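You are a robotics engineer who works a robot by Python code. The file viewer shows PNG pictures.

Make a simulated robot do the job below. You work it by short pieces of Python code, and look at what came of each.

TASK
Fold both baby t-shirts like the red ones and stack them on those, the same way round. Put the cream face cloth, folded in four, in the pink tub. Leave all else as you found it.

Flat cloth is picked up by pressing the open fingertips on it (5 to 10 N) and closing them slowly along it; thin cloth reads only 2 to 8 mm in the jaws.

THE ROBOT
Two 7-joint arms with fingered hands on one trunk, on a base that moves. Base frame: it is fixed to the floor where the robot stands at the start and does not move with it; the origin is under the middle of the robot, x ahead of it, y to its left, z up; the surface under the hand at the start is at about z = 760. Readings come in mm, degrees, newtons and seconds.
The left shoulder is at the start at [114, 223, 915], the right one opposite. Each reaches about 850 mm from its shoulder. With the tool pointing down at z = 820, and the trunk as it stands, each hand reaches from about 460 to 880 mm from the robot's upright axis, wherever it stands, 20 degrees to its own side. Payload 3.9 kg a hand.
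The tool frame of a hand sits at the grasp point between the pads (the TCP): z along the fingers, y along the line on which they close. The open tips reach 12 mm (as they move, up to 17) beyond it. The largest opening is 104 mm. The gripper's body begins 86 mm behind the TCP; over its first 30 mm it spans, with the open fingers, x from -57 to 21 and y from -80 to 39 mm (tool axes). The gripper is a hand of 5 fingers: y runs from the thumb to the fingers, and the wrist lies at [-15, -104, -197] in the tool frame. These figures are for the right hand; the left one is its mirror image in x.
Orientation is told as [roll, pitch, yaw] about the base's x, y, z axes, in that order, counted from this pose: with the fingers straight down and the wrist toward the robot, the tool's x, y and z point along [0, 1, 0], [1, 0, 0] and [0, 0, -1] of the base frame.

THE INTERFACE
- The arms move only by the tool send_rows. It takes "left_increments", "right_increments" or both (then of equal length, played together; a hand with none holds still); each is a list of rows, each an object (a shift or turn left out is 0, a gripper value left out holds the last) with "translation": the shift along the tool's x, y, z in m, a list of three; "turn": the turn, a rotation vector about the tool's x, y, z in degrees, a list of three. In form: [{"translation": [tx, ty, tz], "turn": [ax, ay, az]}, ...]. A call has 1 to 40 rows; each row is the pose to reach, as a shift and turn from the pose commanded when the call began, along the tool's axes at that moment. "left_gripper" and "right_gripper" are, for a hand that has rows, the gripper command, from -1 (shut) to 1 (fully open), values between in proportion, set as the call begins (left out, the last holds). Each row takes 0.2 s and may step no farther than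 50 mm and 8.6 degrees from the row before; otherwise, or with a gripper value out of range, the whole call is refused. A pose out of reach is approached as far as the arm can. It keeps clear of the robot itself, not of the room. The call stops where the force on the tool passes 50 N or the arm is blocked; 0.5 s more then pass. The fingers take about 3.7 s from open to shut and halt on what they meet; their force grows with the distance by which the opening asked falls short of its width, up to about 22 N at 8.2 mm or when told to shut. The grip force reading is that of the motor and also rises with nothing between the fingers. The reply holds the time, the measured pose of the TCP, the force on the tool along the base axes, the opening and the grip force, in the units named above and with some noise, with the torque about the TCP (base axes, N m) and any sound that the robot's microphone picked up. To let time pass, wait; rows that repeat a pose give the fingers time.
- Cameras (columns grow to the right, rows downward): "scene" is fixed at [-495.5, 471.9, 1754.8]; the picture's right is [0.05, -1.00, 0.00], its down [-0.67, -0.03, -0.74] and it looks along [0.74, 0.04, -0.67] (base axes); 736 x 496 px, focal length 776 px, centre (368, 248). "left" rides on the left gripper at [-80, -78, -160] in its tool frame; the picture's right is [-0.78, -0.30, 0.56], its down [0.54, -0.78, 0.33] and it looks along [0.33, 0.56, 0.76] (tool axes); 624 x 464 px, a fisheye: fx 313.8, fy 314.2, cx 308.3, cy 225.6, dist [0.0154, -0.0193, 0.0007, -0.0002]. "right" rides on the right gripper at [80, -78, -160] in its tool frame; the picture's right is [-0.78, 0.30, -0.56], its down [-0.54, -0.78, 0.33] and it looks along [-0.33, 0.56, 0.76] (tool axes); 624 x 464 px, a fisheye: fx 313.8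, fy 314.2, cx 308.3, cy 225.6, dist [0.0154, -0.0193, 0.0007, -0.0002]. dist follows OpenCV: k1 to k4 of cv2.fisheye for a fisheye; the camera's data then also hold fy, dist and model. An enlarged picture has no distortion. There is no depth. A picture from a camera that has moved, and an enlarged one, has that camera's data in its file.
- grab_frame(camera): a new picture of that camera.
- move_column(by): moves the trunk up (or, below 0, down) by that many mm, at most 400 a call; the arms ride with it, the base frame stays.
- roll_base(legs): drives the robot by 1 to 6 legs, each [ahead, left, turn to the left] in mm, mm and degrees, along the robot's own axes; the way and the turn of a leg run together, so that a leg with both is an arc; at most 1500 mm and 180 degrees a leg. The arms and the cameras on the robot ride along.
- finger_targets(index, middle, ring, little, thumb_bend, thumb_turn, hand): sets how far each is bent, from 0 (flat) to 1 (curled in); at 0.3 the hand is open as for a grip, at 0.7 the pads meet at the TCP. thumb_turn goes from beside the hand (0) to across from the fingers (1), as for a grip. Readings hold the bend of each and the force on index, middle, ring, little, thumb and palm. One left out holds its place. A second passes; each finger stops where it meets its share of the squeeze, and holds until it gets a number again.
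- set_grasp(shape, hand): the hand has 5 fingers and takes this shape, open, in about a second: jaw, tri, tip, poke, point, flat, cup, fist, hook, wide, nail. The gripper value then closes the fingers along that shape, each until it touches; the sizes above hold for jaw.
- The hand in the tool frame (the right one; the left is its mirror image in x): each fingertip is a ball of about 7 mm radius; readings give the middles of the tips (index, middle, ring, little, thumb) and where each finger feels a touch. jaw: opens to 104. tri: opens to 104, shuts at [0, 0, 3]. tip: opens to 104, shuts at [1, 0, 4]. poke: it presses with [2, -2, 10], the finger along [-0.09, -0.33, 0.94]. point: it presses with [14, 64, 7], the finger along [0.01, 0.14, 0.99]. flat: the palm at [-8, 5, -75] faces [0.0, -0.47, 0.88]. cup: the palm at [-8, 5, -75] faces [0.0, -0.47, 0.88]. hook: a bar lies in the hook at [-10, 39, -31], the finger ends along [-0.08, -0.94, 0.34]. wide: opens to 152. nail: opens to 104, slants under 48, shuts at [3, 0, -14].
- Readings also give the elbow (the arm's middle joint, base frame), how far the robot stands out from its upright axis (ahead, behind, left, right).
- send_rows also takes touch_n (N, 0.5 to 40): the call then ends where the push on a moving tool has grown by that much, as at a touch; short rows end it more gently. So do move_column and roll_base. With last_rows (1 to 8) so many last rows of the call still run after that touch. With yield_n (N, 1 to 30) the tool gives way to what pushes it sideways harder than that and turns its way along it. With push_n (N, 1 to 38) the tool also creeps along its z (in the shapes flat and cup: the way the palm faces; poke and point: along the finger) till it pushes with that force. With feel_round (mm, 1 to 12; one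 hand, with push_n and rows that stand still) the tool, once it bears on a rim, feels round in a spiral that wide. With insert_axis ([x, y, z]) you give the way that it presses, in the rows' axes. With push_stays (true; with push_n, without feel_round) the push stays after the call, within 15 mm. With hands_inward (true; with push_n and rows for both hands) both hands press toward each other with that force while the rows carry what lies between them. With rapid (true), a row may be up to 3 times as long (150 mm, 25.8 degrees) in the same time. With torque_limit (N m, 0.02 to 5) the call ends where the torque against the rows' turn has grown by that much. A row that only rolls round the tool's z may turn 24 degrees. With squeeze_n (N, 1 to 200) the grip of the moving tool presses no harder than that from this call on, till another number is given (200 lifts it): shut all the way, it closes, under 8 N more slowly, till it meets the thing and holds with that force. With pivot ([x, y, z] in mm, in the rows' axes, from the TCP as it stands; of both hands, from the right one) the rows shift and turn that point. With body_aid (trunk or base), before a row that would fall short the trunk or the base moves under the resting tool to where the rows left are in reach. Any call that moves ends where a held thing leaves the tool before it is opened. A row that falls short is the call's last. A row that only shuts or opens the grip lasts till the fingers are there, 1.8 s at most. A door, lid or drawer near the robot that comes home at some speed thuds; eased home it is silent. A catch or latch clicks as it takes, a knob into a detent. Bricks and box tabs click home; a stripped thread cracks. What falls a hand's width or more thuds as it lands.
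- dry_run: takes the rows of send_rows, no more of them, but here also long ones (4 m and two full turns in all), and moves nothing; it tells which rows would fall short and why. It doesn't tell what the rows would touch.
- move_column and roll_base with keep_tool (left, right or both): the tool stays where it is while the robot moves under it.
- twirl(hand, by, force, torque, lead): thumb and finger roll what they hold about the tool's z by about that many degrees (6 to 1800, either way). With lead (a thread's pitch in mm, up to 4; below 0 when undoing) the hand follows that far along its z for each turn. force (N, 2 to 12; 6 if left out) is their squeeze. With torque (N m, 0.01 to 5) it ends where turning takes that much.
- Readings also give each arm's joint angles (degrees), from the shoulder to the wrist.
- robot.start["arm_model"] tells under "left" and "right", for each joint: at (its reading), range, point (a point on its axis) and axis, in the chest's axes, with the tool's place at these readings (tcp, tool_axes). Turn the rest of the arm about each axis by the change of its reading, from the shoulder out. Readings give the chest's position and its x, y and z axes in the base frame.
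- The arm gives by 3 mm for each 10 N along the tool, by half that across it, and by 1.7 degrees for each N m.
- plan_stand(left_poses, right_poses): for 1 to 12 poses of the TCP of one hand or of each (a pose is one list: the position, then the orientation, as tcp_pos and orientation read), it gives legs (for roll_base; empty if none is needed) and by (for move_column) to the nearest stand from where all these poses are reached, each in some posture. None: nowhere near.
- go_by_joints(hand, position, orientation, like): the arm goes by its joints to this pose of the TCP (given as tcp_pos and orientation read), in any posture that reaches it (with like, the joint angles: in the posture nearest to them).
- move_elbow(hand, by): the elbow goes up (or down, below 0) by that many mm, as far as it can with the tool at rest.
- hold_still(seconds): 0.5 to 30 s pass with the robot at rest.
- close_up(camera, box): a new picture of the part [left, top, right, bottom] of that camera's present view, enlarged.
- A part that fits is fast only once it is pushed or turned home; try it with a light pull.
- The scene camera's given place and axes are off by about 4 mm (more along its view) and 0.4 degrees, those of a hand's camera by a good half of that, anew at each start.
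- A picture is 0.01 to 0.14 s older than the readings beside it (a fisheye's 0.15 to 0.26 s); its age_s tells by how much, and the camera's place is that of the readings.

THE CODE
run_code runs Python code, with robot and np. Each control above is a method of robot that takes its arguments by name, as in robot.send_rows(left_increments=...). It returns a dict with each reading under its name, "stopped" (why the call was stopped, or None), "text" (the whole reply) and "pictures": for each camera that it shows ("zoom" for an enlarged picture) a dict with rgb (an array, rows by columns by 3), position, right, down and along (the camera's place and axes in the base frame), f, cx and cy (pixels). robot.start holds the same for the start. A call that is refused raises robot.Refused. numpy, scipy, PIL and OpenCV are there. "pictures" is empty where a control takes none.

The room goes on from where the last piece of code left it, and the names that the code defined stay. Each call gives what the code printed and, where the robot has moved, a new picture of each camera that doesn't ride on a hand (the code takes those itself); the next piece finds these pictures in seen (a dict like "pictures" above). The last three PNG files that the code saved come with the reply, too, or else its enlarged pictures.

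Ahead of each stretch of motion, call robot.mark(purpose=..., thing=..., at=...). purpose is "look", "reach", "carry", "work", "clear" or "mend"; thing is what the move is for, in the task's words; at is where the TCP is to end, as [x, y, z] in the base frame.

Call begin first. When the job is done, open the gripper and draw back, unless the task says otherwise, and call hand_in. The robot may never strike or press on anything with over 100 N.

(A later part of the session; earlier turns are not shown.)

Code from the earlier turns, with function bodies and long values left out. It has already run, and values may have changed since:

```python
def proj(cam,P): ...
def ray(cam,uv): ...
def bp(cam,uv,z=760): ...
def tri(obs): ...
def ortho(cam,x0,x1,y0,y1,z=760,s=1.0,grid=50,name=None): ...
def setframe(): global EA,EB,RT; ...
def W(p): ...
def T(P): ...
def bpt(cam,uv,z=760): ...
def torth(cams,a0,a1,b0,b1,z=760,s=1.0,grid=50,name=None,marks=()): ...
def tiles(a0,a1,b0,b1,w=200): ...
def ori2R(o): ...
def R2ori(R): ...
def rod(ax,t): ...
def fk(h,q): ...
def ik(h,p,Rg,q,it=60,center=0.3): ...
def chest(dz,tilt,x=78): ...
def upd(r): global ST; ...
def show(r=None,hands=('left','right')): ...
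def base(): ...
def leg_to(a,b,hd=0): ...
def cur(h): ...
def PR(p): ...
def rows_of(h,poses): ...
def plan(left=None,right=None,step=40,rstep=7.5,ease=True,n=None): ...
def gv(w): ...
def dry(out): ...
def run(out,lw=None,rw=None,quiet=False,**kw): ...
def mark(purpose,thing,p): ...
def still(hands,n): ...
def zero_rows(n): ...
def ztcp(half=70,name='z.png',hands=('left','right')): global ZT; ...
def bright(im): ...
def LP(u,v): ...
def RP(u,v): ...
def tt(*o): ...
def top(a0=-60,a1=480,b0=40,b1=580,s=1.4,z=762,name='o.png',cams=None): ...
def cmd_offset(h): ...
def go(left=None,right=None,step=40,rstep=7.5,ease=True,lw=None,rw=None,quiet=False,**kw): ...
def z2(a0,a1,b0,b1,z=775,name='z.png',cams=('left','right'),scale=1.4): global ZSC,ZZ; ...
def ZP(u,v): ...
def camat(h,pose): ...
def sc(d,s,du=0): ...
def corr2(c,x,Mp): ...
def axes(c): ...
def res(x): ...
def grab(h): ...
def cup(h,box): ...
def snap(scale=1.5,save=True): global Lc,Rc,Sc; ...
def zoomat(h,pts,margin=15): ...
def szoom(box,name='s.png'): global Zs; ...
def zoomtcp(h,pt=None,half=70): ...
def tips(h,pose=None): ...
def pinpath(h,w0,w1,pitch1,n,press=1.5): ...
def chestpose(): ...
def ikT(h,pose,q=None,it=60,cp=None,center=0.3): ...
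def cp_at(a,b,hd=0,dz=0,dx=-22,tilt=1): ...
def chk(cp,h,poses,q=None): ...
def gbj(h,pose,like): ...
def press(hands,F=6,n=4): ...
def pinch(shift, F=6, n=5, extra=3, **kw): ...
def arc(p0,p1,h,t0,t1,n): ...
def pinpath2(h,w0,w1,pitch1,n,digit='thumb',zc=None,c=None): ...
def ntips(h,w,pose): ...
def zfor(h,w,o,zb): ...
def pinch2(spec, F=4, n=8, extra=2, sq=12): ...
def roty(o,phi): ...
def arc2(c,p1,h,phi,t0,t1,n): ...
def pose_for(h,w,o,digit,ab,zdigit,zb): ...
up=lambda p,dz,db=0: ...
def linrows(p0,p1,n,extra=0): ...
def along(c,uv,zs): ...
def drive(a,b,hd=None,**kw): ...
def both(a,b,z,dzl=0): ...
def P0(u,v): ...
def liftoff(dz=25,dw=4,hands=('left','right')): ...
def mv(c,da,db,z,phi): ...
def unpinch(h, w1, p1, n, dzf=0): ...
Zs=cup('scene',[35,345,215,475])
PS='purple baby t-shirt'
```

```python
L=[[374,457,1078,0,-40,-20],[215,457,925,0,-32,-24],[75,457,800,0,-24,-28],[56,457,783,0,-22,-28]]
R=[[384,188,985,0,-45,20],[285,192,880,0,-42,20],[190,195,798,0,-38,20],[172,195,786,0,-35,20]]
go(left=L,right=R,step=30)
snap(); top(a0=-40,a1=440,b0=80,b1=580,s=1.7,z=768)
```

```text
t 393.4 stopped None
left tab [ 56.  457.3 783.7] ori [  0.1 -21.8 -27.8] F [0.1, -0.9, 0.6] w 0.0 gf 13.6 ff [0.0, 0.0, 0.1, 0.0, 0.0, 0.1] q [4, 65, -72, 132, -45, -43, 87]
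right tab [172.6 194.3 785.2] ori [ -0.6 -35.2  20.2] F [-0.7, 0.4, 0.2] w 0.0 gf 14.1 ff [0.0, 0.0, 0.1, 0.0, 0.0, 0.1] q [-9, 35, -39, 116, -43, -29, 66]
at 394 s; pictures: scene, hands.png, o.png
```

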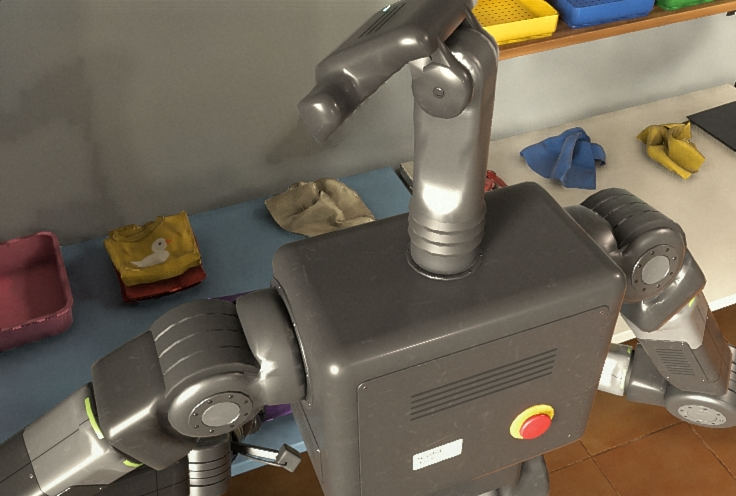

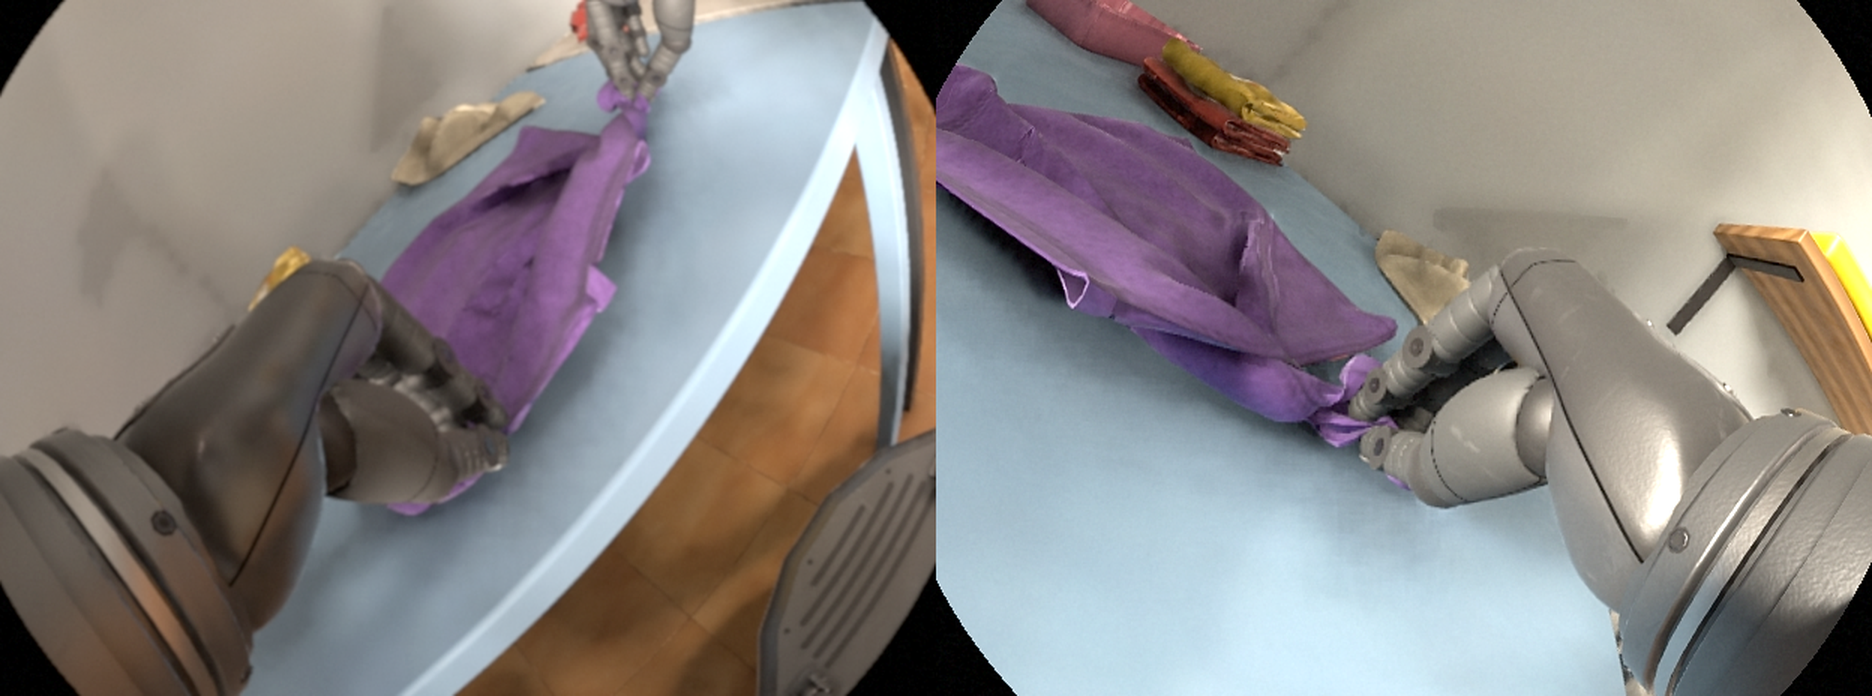

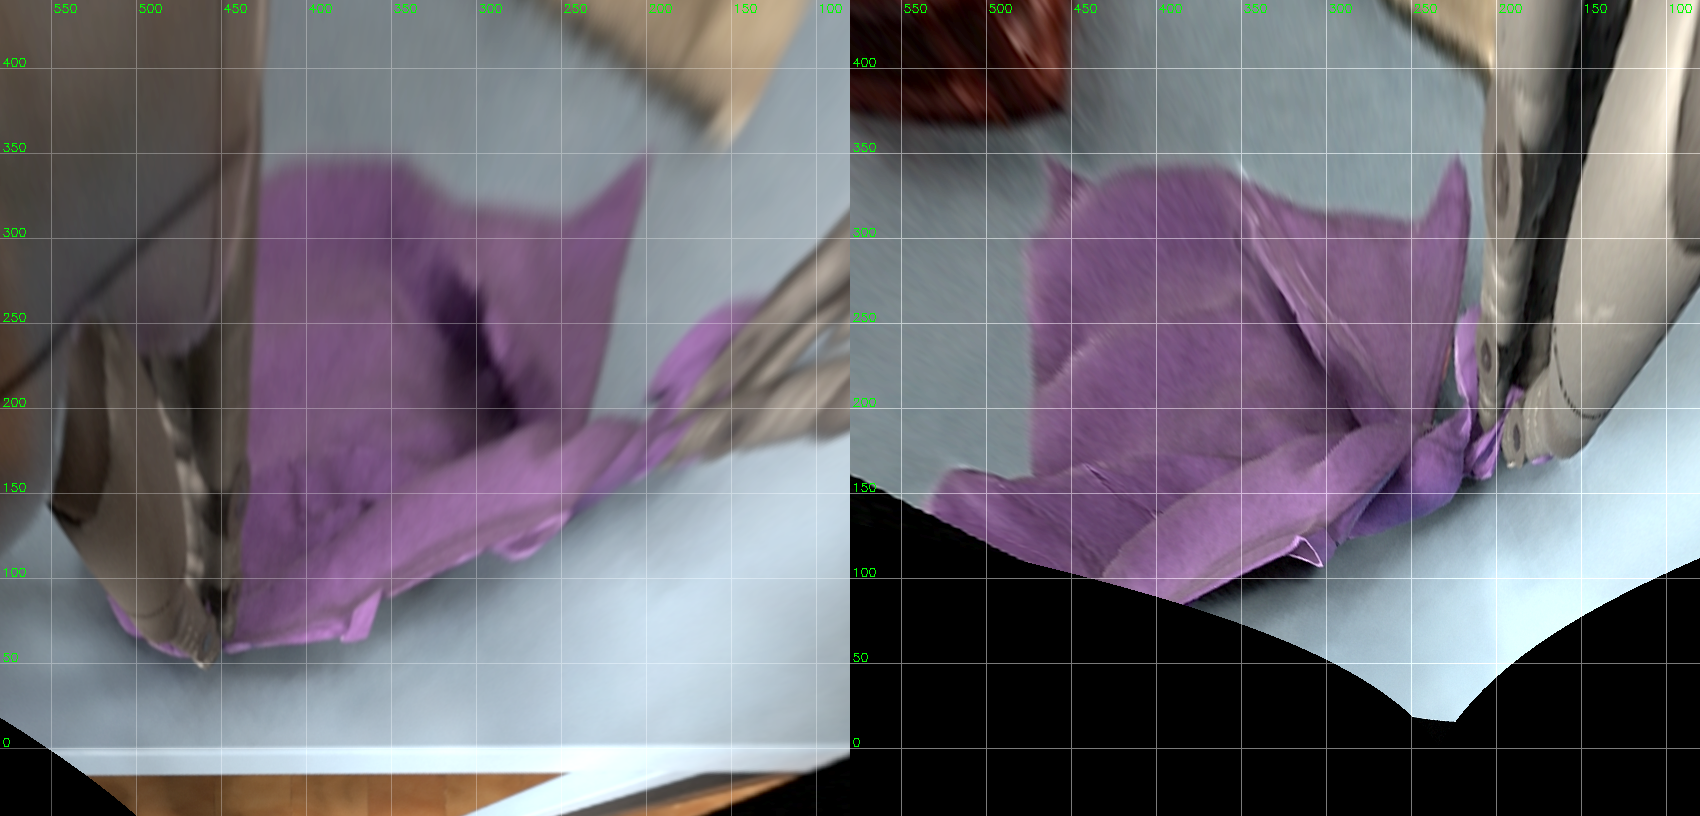

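```python
cr=cur('right')
mark('clear',PS,[140,215,870])
run({'right':np.vstack([linrows(cr,cr+np.r_[0,-8,12,0,8,0],3),cr+np.r_[-4,-14,40,0,14,0]])},rw=40,quiet=True)
go(right=[[140,215,875,0,-8,25]],rw=46)
snap(); z2(60,240,170,400,z=780); top(a0=-40,a1=440,b0=80,b1=580,s=1.7,z=775)
```

```text
t 395.7 stopped None
right tab [139.7 215.4 875.3] ori [ 0.  -7.9 25.3] F [0.1, -0.2, 0.0] w 45.4 gf 0.0 ff [0.0, 0.0, 0.0, 0.0, 0.1, 0.0] q [21, 40, -51, 137, 13, -77, 42]
at 396 s; pictures: scene, hands.png, z.png, o.png
```

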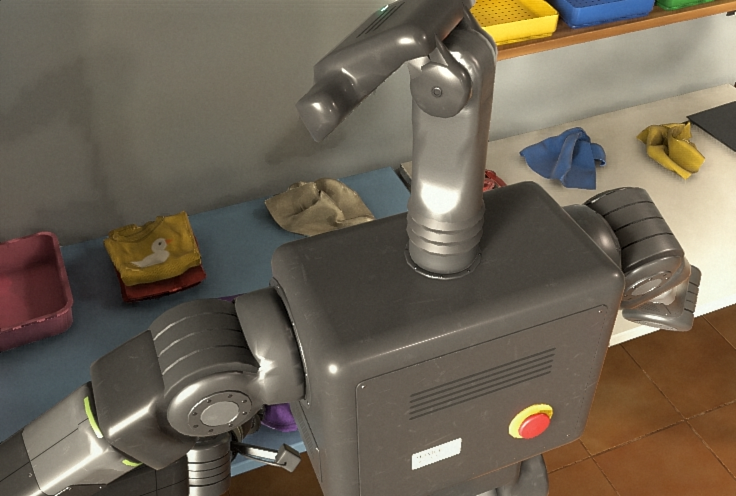

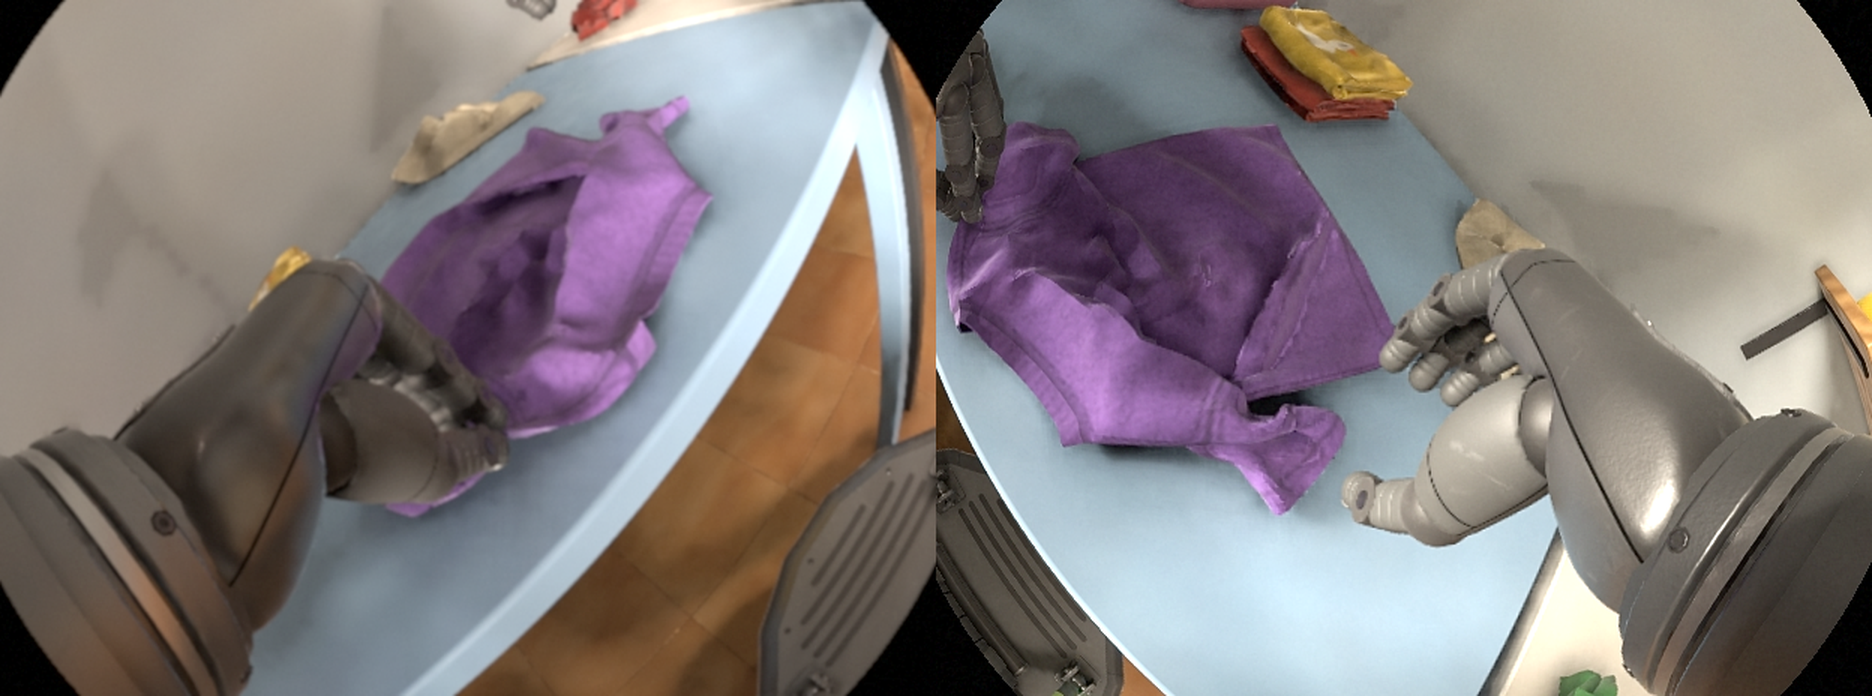

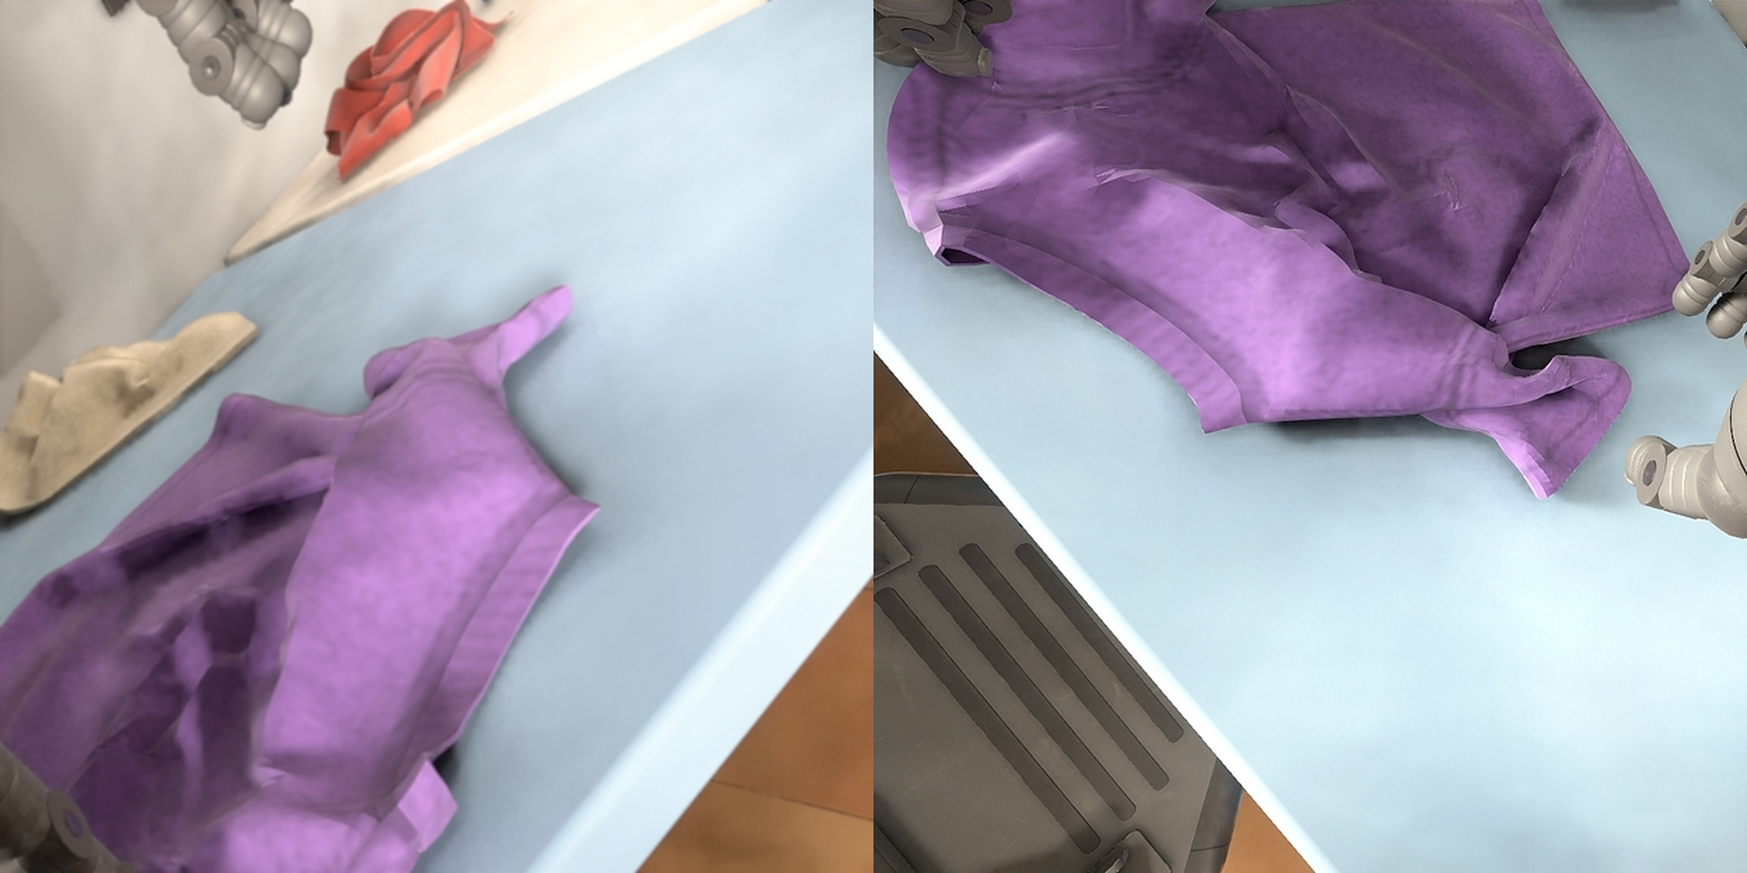

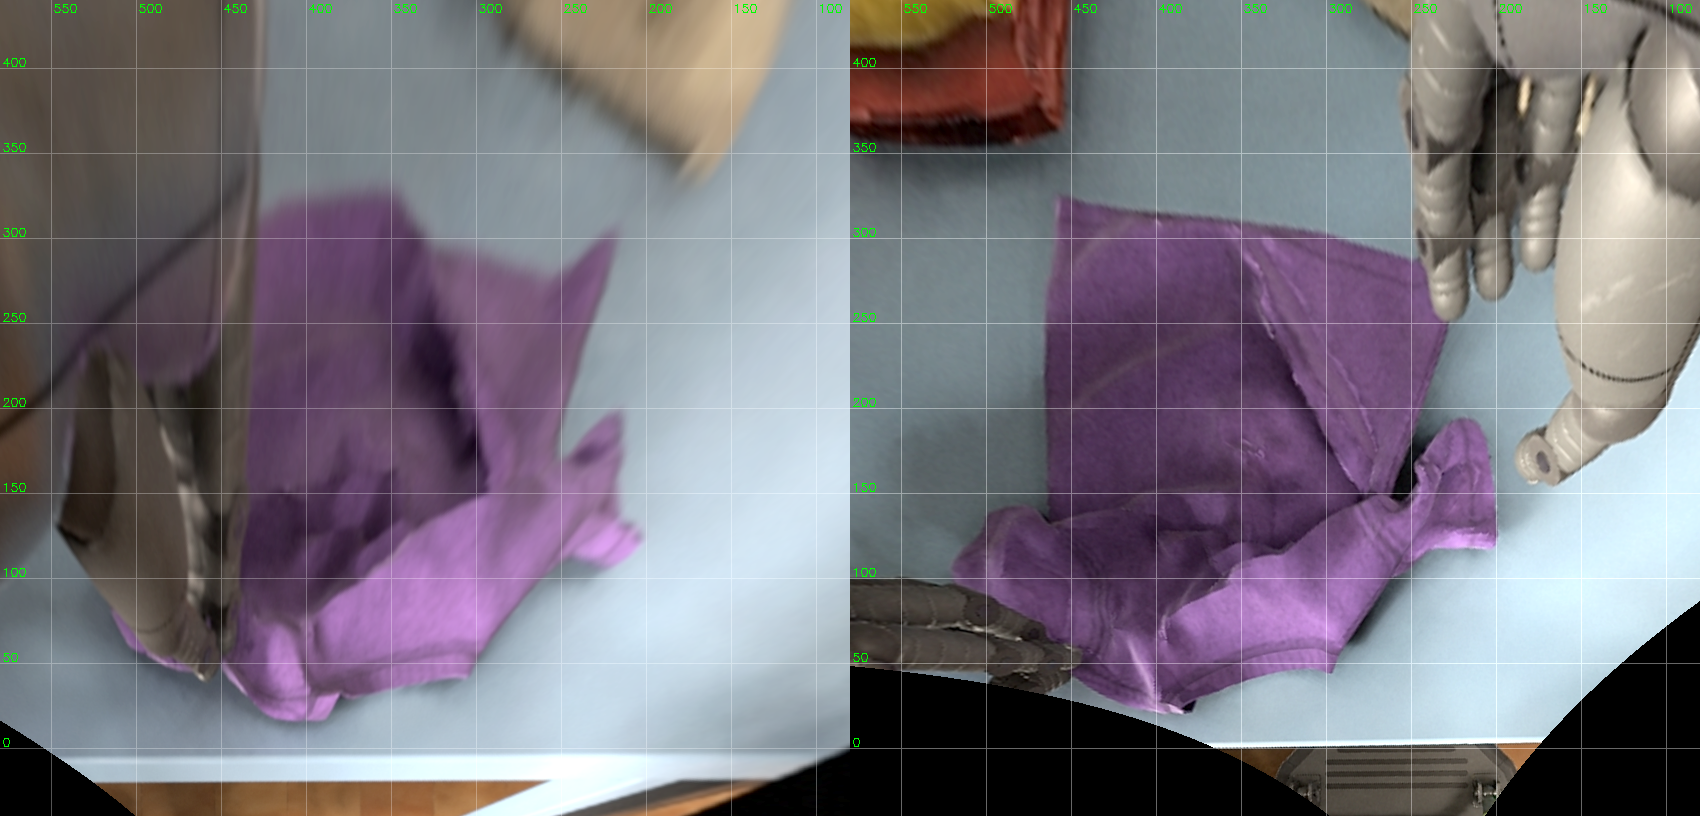

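```python
tt(ZP(599,507),ZP(1204,432)); tt(ZP(570,492),ZP(1248,424)); tt(ZP(505,405),ZP(1420,413)); tt(ZP(570,288),ZP(1547,497)); tt(ZP(457,806),ZP(945,263))
```

```text
[ 46. 299. 770.] [1.2 1.2]
[ 57. 294. 770.] [1.3 1.3]
[101. 261. 774.] [0.5 0.5]
[123. 199. 770.] [0. 0.]
[ 22. 385. 768.] [1.1 1.1]
at 396 s; pictures: none, as the robot has not moved
```

```python
pr=np.array(pose_for('right',44,[0,-5,50],'fingers',(104,302),'thumb',767))
print(pr.round(),ntips('right',44,pr).round())
mark('reach',PS,pr)
go(right=[up(pr,40),pr],rw=44,step=30,quiet=True)
r=press(['right'],F=5,n=4); show(r,('right',))
r=pinch2({'right':('fingers',-16)},F=4,n=8,extra=2,sq=14)
snap(); ztcp(70,hands=('right',))
```

```text
[ 83. 281. 780.   0.  -5.  50.] [[ 97. 307. 778.]
 [111. 297. 778.]
 [124. 286. 782.]
 [135. 276. 794.]
 [ 65. 259. 774.]]
t 398.9 stopped None
right tab [ 84.  282.2 774.7] ori [-0.  -5.1 50.1] F [0.1, -1.5, 7.3] w 45.0 gf 0.0 ff [0.0, 0.1, 0.0, 0.1, 5.8, 0.0] q [19, 36, -65, 124, 15, -56, 24]
t 401.6 stopped None
right tab [101.2 301.9 776.7] ori [  0.  -16.1  50.1] F [-0.6, -0.3, 3.6] w 0.0 gf 13.6 ff [0.0, 0.0, 0.0, 0.1, 0.4, 0.0] q [15, 36, -63, 120, 8, -42, 25]
at 402 s; pictures: scene, hands.png, z.png
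```

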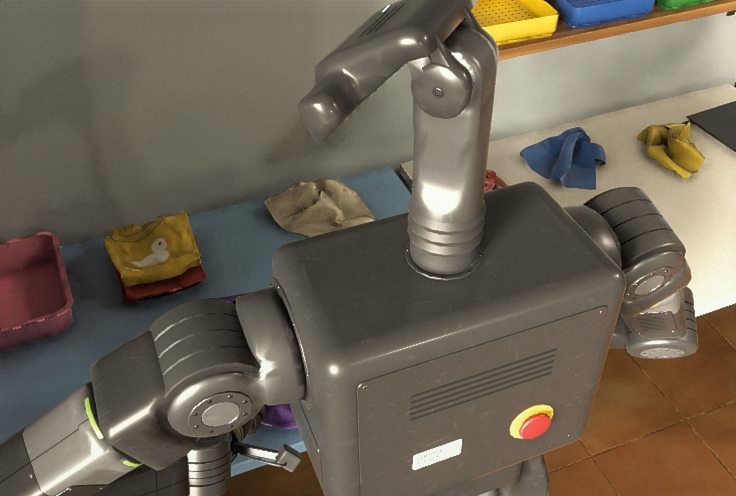

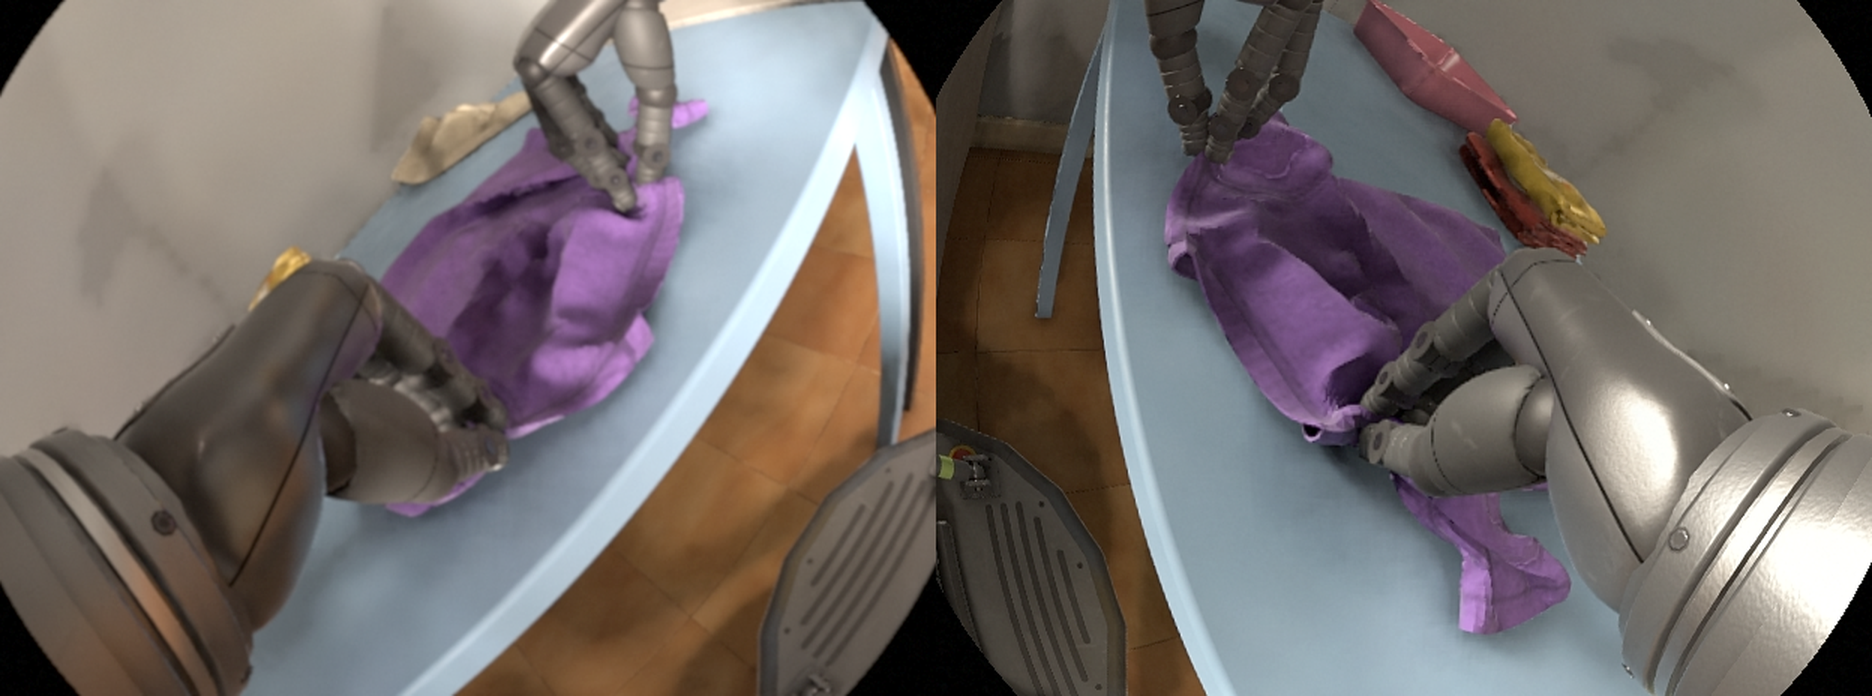

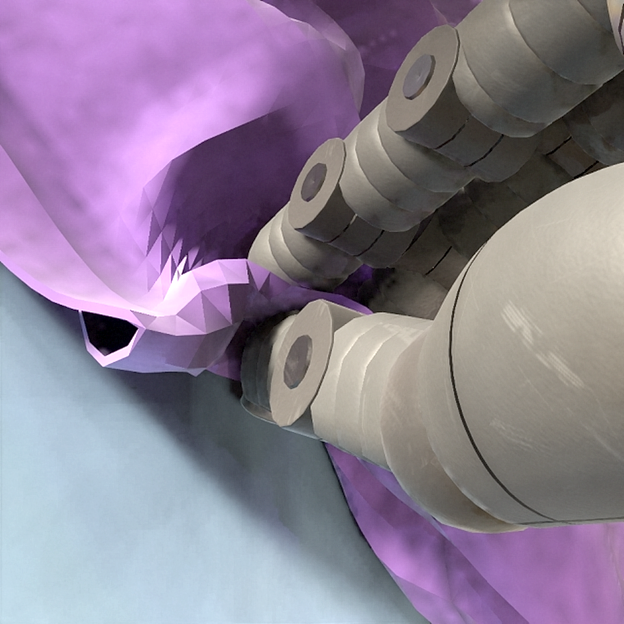

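```python
L=[[110,458,890,0,-22,-26],[220,458,1005,0,-28,-22],[380,456,1104,0,-40,-20]]
R=[[130,280,890,0,-22,38],[222,262,1015,0,-28,25],[380,256,1120,0,-40,20]]
mark('work',PS,R[-1])
go(left=L,right=R)
snap(); szoom([130,80,370,320])
```

```text
Traceback (most recent call last):
  File "code164", line 4, in <module>
    go(left=L,right=R)
    ~~^^^^^^^^^^^^^^^^
  File "code18", line 16, in go
    raise RuntimeError(t)
RuntimeError: left hand would fall short: row 4, 5, 6, 7 (row 4: joint 4 at its end (1 is at the shoulder); short by 28.0 mm and 1.0 degrees; another posture of the arm reaches the last pose; with body_aid the robot looks for a place from which the rows are in reach)
left fingertips at the last pose, as now bent (base frame): [[501.0, 811.0, 1104.0], [496.0, 828.0, 1101.0], [492.0, 844.0, 1104.0], [484.0, 859.0, 1115.0], [490.0, 816.0, 1096.0]]
right fingertips at the last pose, as now bent (base frame): [[579.0, 643.0, 1117.0], [588.0, 629.0, 1115.0], [596.0, 615.0, 1116.0], [603.0, 599.0, 1128.0], [574.0, 631.0, 1109.0]]
at 402 s; pictures: scene
```

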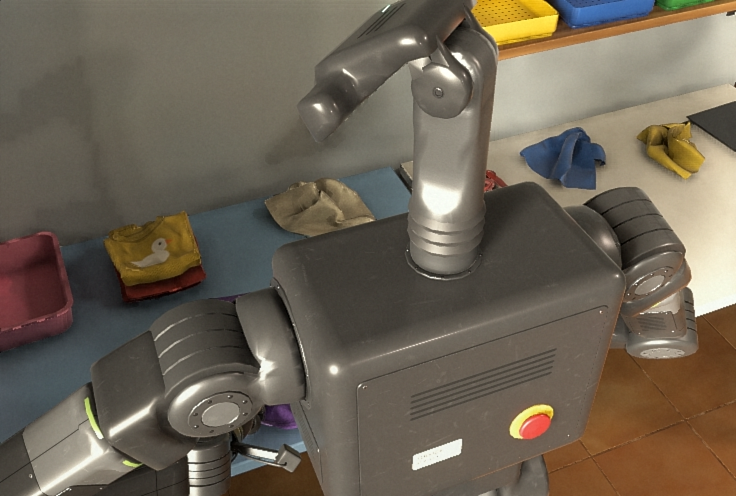

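```python
L=[[150,458,880,0,-18,-32],[265,458,1000,0,-26,-28],[380,456,1104,0,-40,-20]]
R=[[165,280,882,0,-20,38],[267,262,1010,0,-28,25],[380,256,1120,0,-40,20]]
go(left=L,right=R)
snap(); szoom([130,80,370,320])
```

```text
t 405.7 stopped None
left tab [ 379.7  455.5 1104.2] ori [ -0.3 -40.4 -19.8] F [-0.9, -0.1, 0.3] w 0.0 gf 13.5 ff [0.0, 0.1, 0.0, 0.0, 0.0, 0.0] q [63, 53, -59, 115, 23, -45, 55]
right tab [ 380.4  254.8 1117.2] ori [ -0.3 -39.9  20.1] F [-0.1, 0.4, -0.1] w 0.0 gf 14.3 ff [0.0, 0.1, 0.1, 0.1, 0.1, 0.1] q [50, 21, -38, 112, 14, -65, 33]
at 407 s; pictures: scene, hands.png, s.png
```

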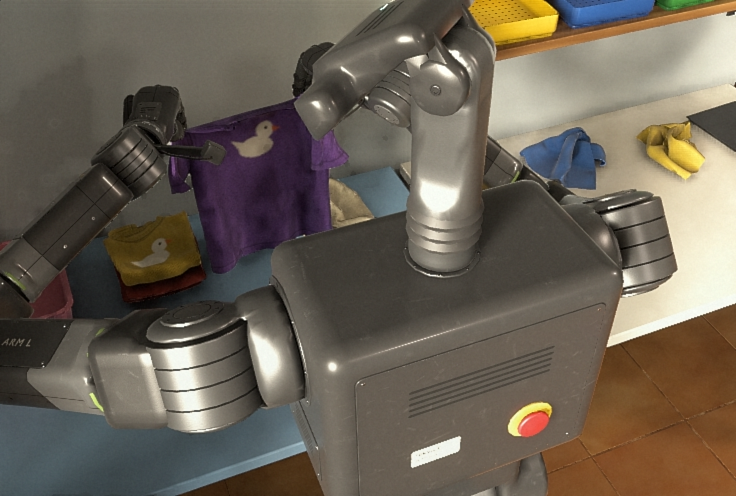

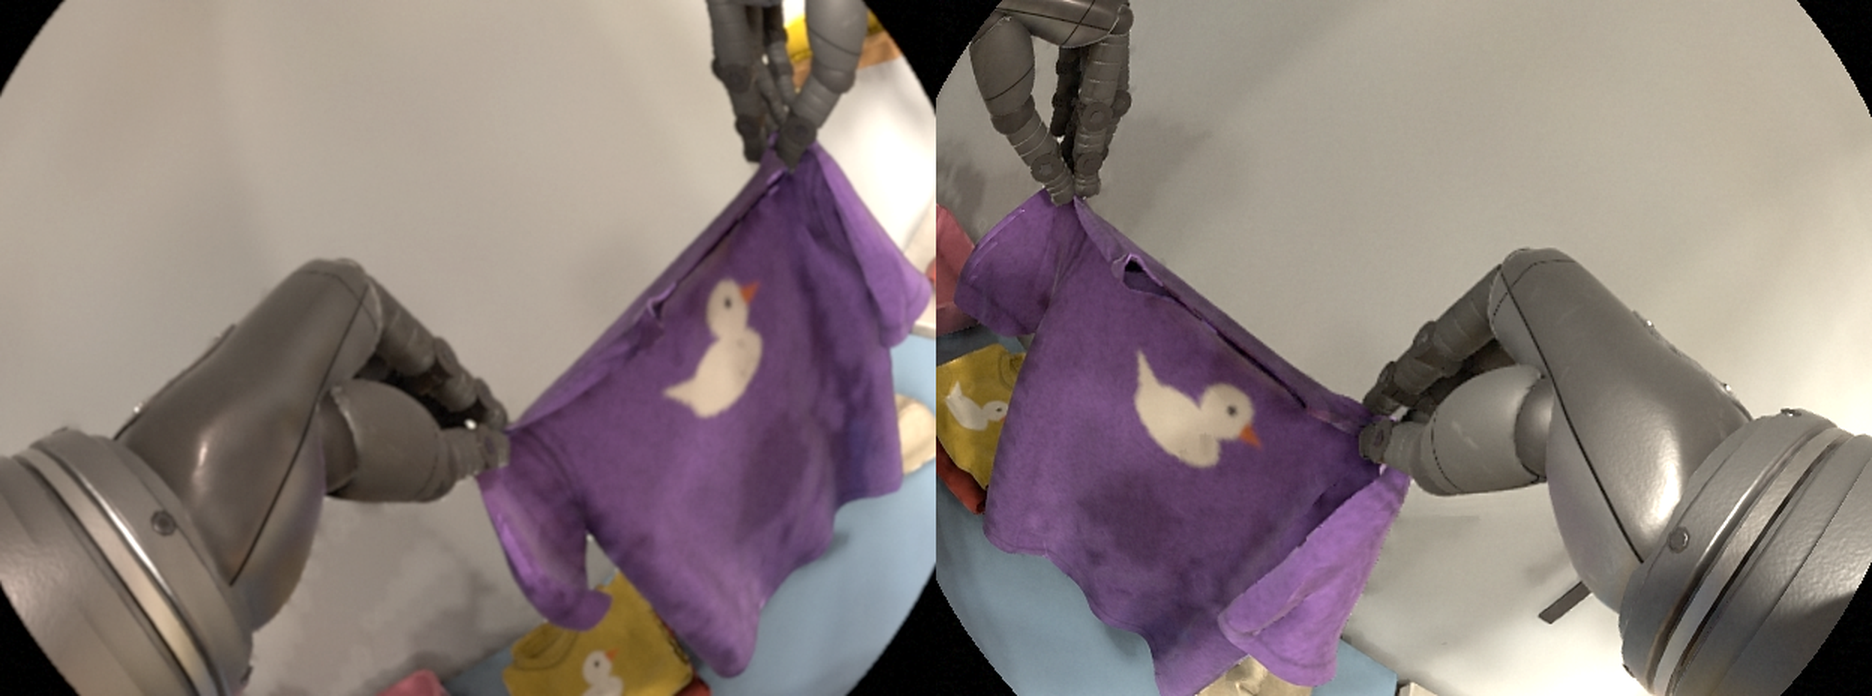

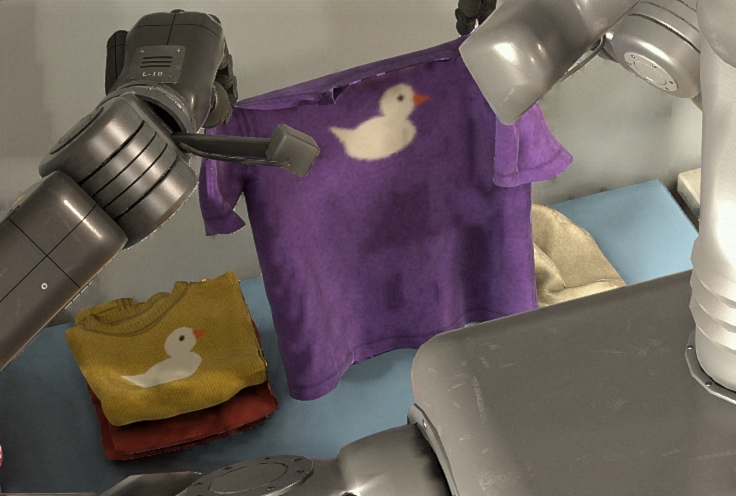

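```python
tt(LP(728,677),RP(985,535),(Zs,(295,398))); tt(LP(897,490),(Zs,(537,305))); tt(LP(832,535),RP(1100,618)); tt(LP(728,302),RP(1232,411),(Zs,(400,98)))
tt(LP(897,348),RP(1225,625),(Zs,(500,187))); tt(RP(1325,685),(Zs,(573,157)))
```

```text
[381. 438. 790.] [2.4 6.1 3.7]
[382. 225. 817.] [12.7 12.7]
[386. 311. 837.] [3.3 3.3]
[ 403.  314. 1057.] [1.1 0.4 1.3]
[348. 251. 989.] [2.6 2.7 2.6]
[ 339.  195. 1008.] [1.6 1.6]
at 407 s; pictures: none, as the robot has not moved
```

```python
L=[[390,452,1082,0,-40,-20],[228,452,925,0,-34,-24],[85,452,800,0,-27,-28],[60,452,784,0,-24,-28]]
R=[[390,252,1068,0,-40,20],[238,252,920,0,-36,20],[100,252,800,0,-30,20],[76,252,785,0,-28,20]]
mark('work',PS,R[-1])
go(left=L,right=R,step=30)
snap(); top(a0=-40,a1=440,b0=80,b1=580,s=1.7,z=768)
```

```text
t 412.8 stopped None
left tab [ 59.2 454.  785.1] ori [  0.1 -23.7 -28.1] F [-0.5, -1.0, 0.4] w 0.0 gf 13.8 ff [0.0, 0.0, 0.0, 0.1, 0.1, 0.0] q [-3, 63, -63, 131, -46, -40, 85]
right tab [ 75.2 253.5 785.9] ori [  0.  -27.9  20. ] F [-0.6, 0.5, 0.2] w 0.0 gf 13.9 ff [0.0, 0.1, 0.0, 0.0, 0.0, 0.0] q [-20, 28, -46, 126, -44, -41, 54]
at 413 s; pictures: scene, hands.png, o.png
```

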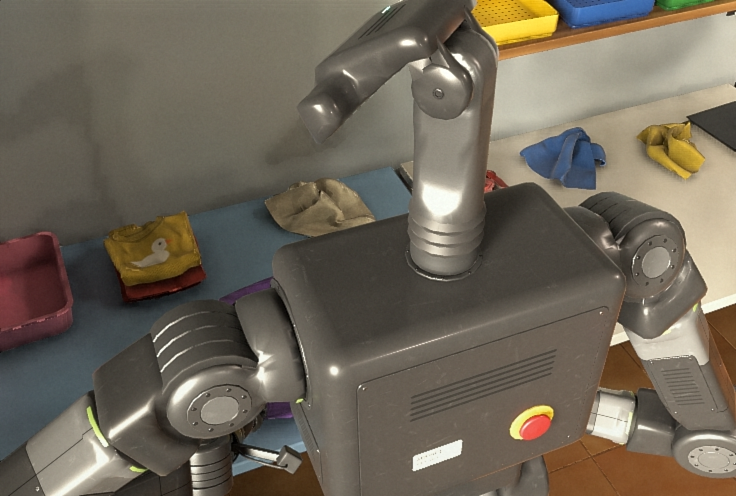

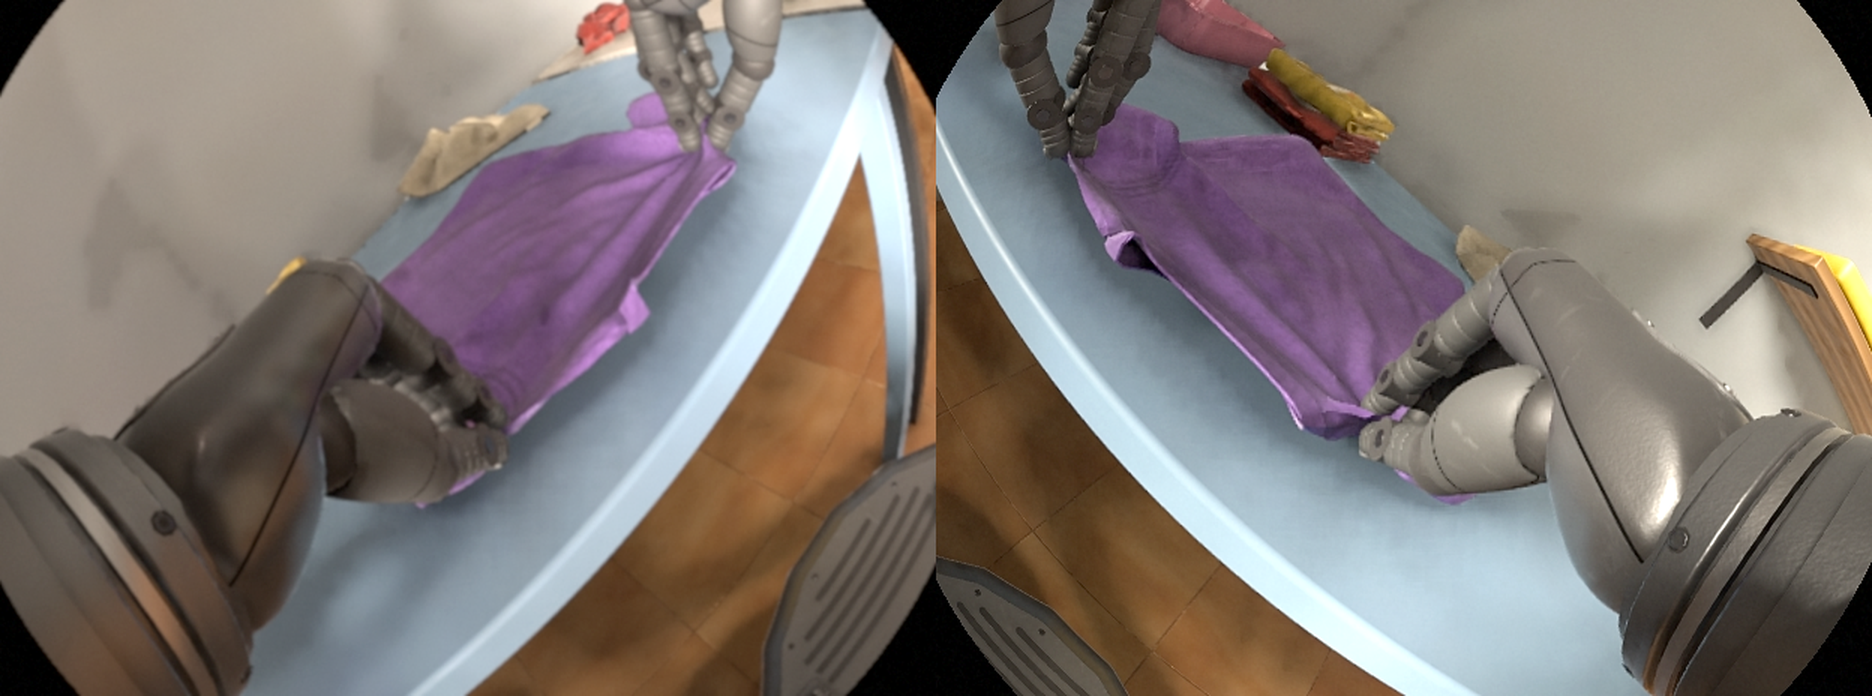

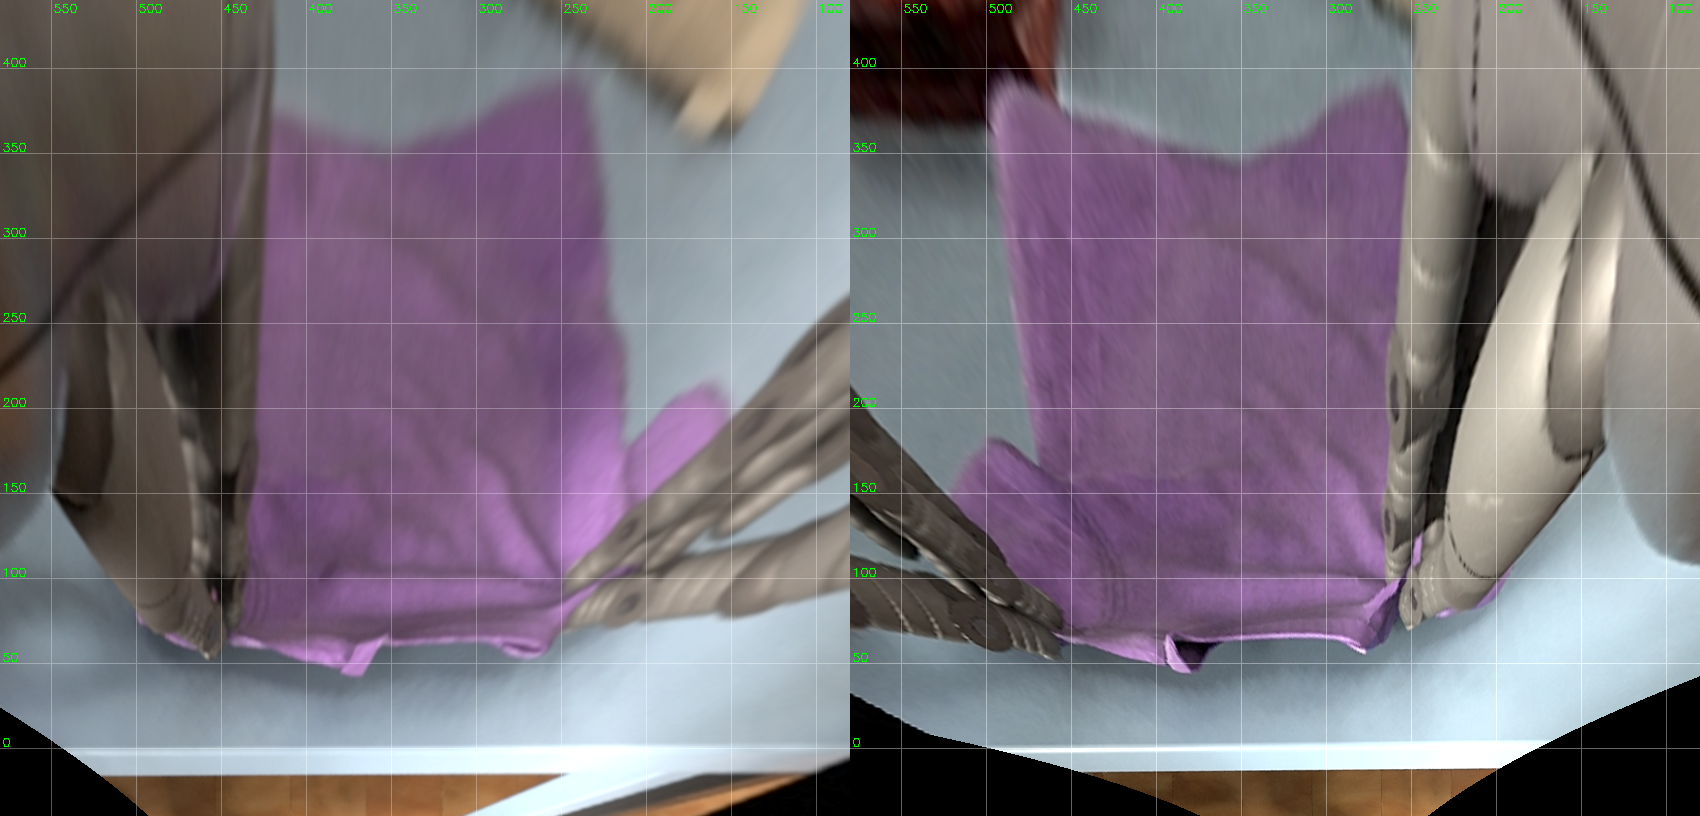

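```python
PL=unpinch('left',30,-14,4,6); PR_=unpinch('right',30,-16,4,6)
mark('clear',PS,up(PR_[-1],60))
run({'left':np.vstack([PL,PL[-1]+np.r_[-4,2,22,0,0,0]]),'right':np.vstack([PR_,PR_[-1]+np.r_[-4,-2,22,0,0,0]])},lw=30,rw=30,quiet=True)
mark('reach',PS,[280,430,900])
go(left=[[130,460,865,0,-6,-42],[280,440,900,0,0,-62]],right=[[80,240,860,0,-6,35],[120,235,900,0,0,55]],lw=50,rw=50)
snap(); top(a0=-40,a1=440,b0=80,b1=580,s=1.7,z=768)
```

```text
t 417.1 stopped None
left tab [280.4 439.1 900.4] ori [  0.   -0.2 -61.8] F [-0.4, -0.3, 0.3] w 49.0 gf 0.1 ff [0.0, 0.0, 0.1, 0.1, 0.2, 0.0] q [63, 47, -70, 99, 81, -55, -16]
right tab [120.8 235.  899.6] ori [ 0.  -0.1 54.8] F [0.0, 0.1, -0.3] w 49.0 gf 0.0 ff [0.1, 0.1, 0.0, 0.0, 0.1, 0.0] q [26, 35, -42, 134, 44, -82, 9]
at 417 s; pictures: scene, hands.png, o.png
```

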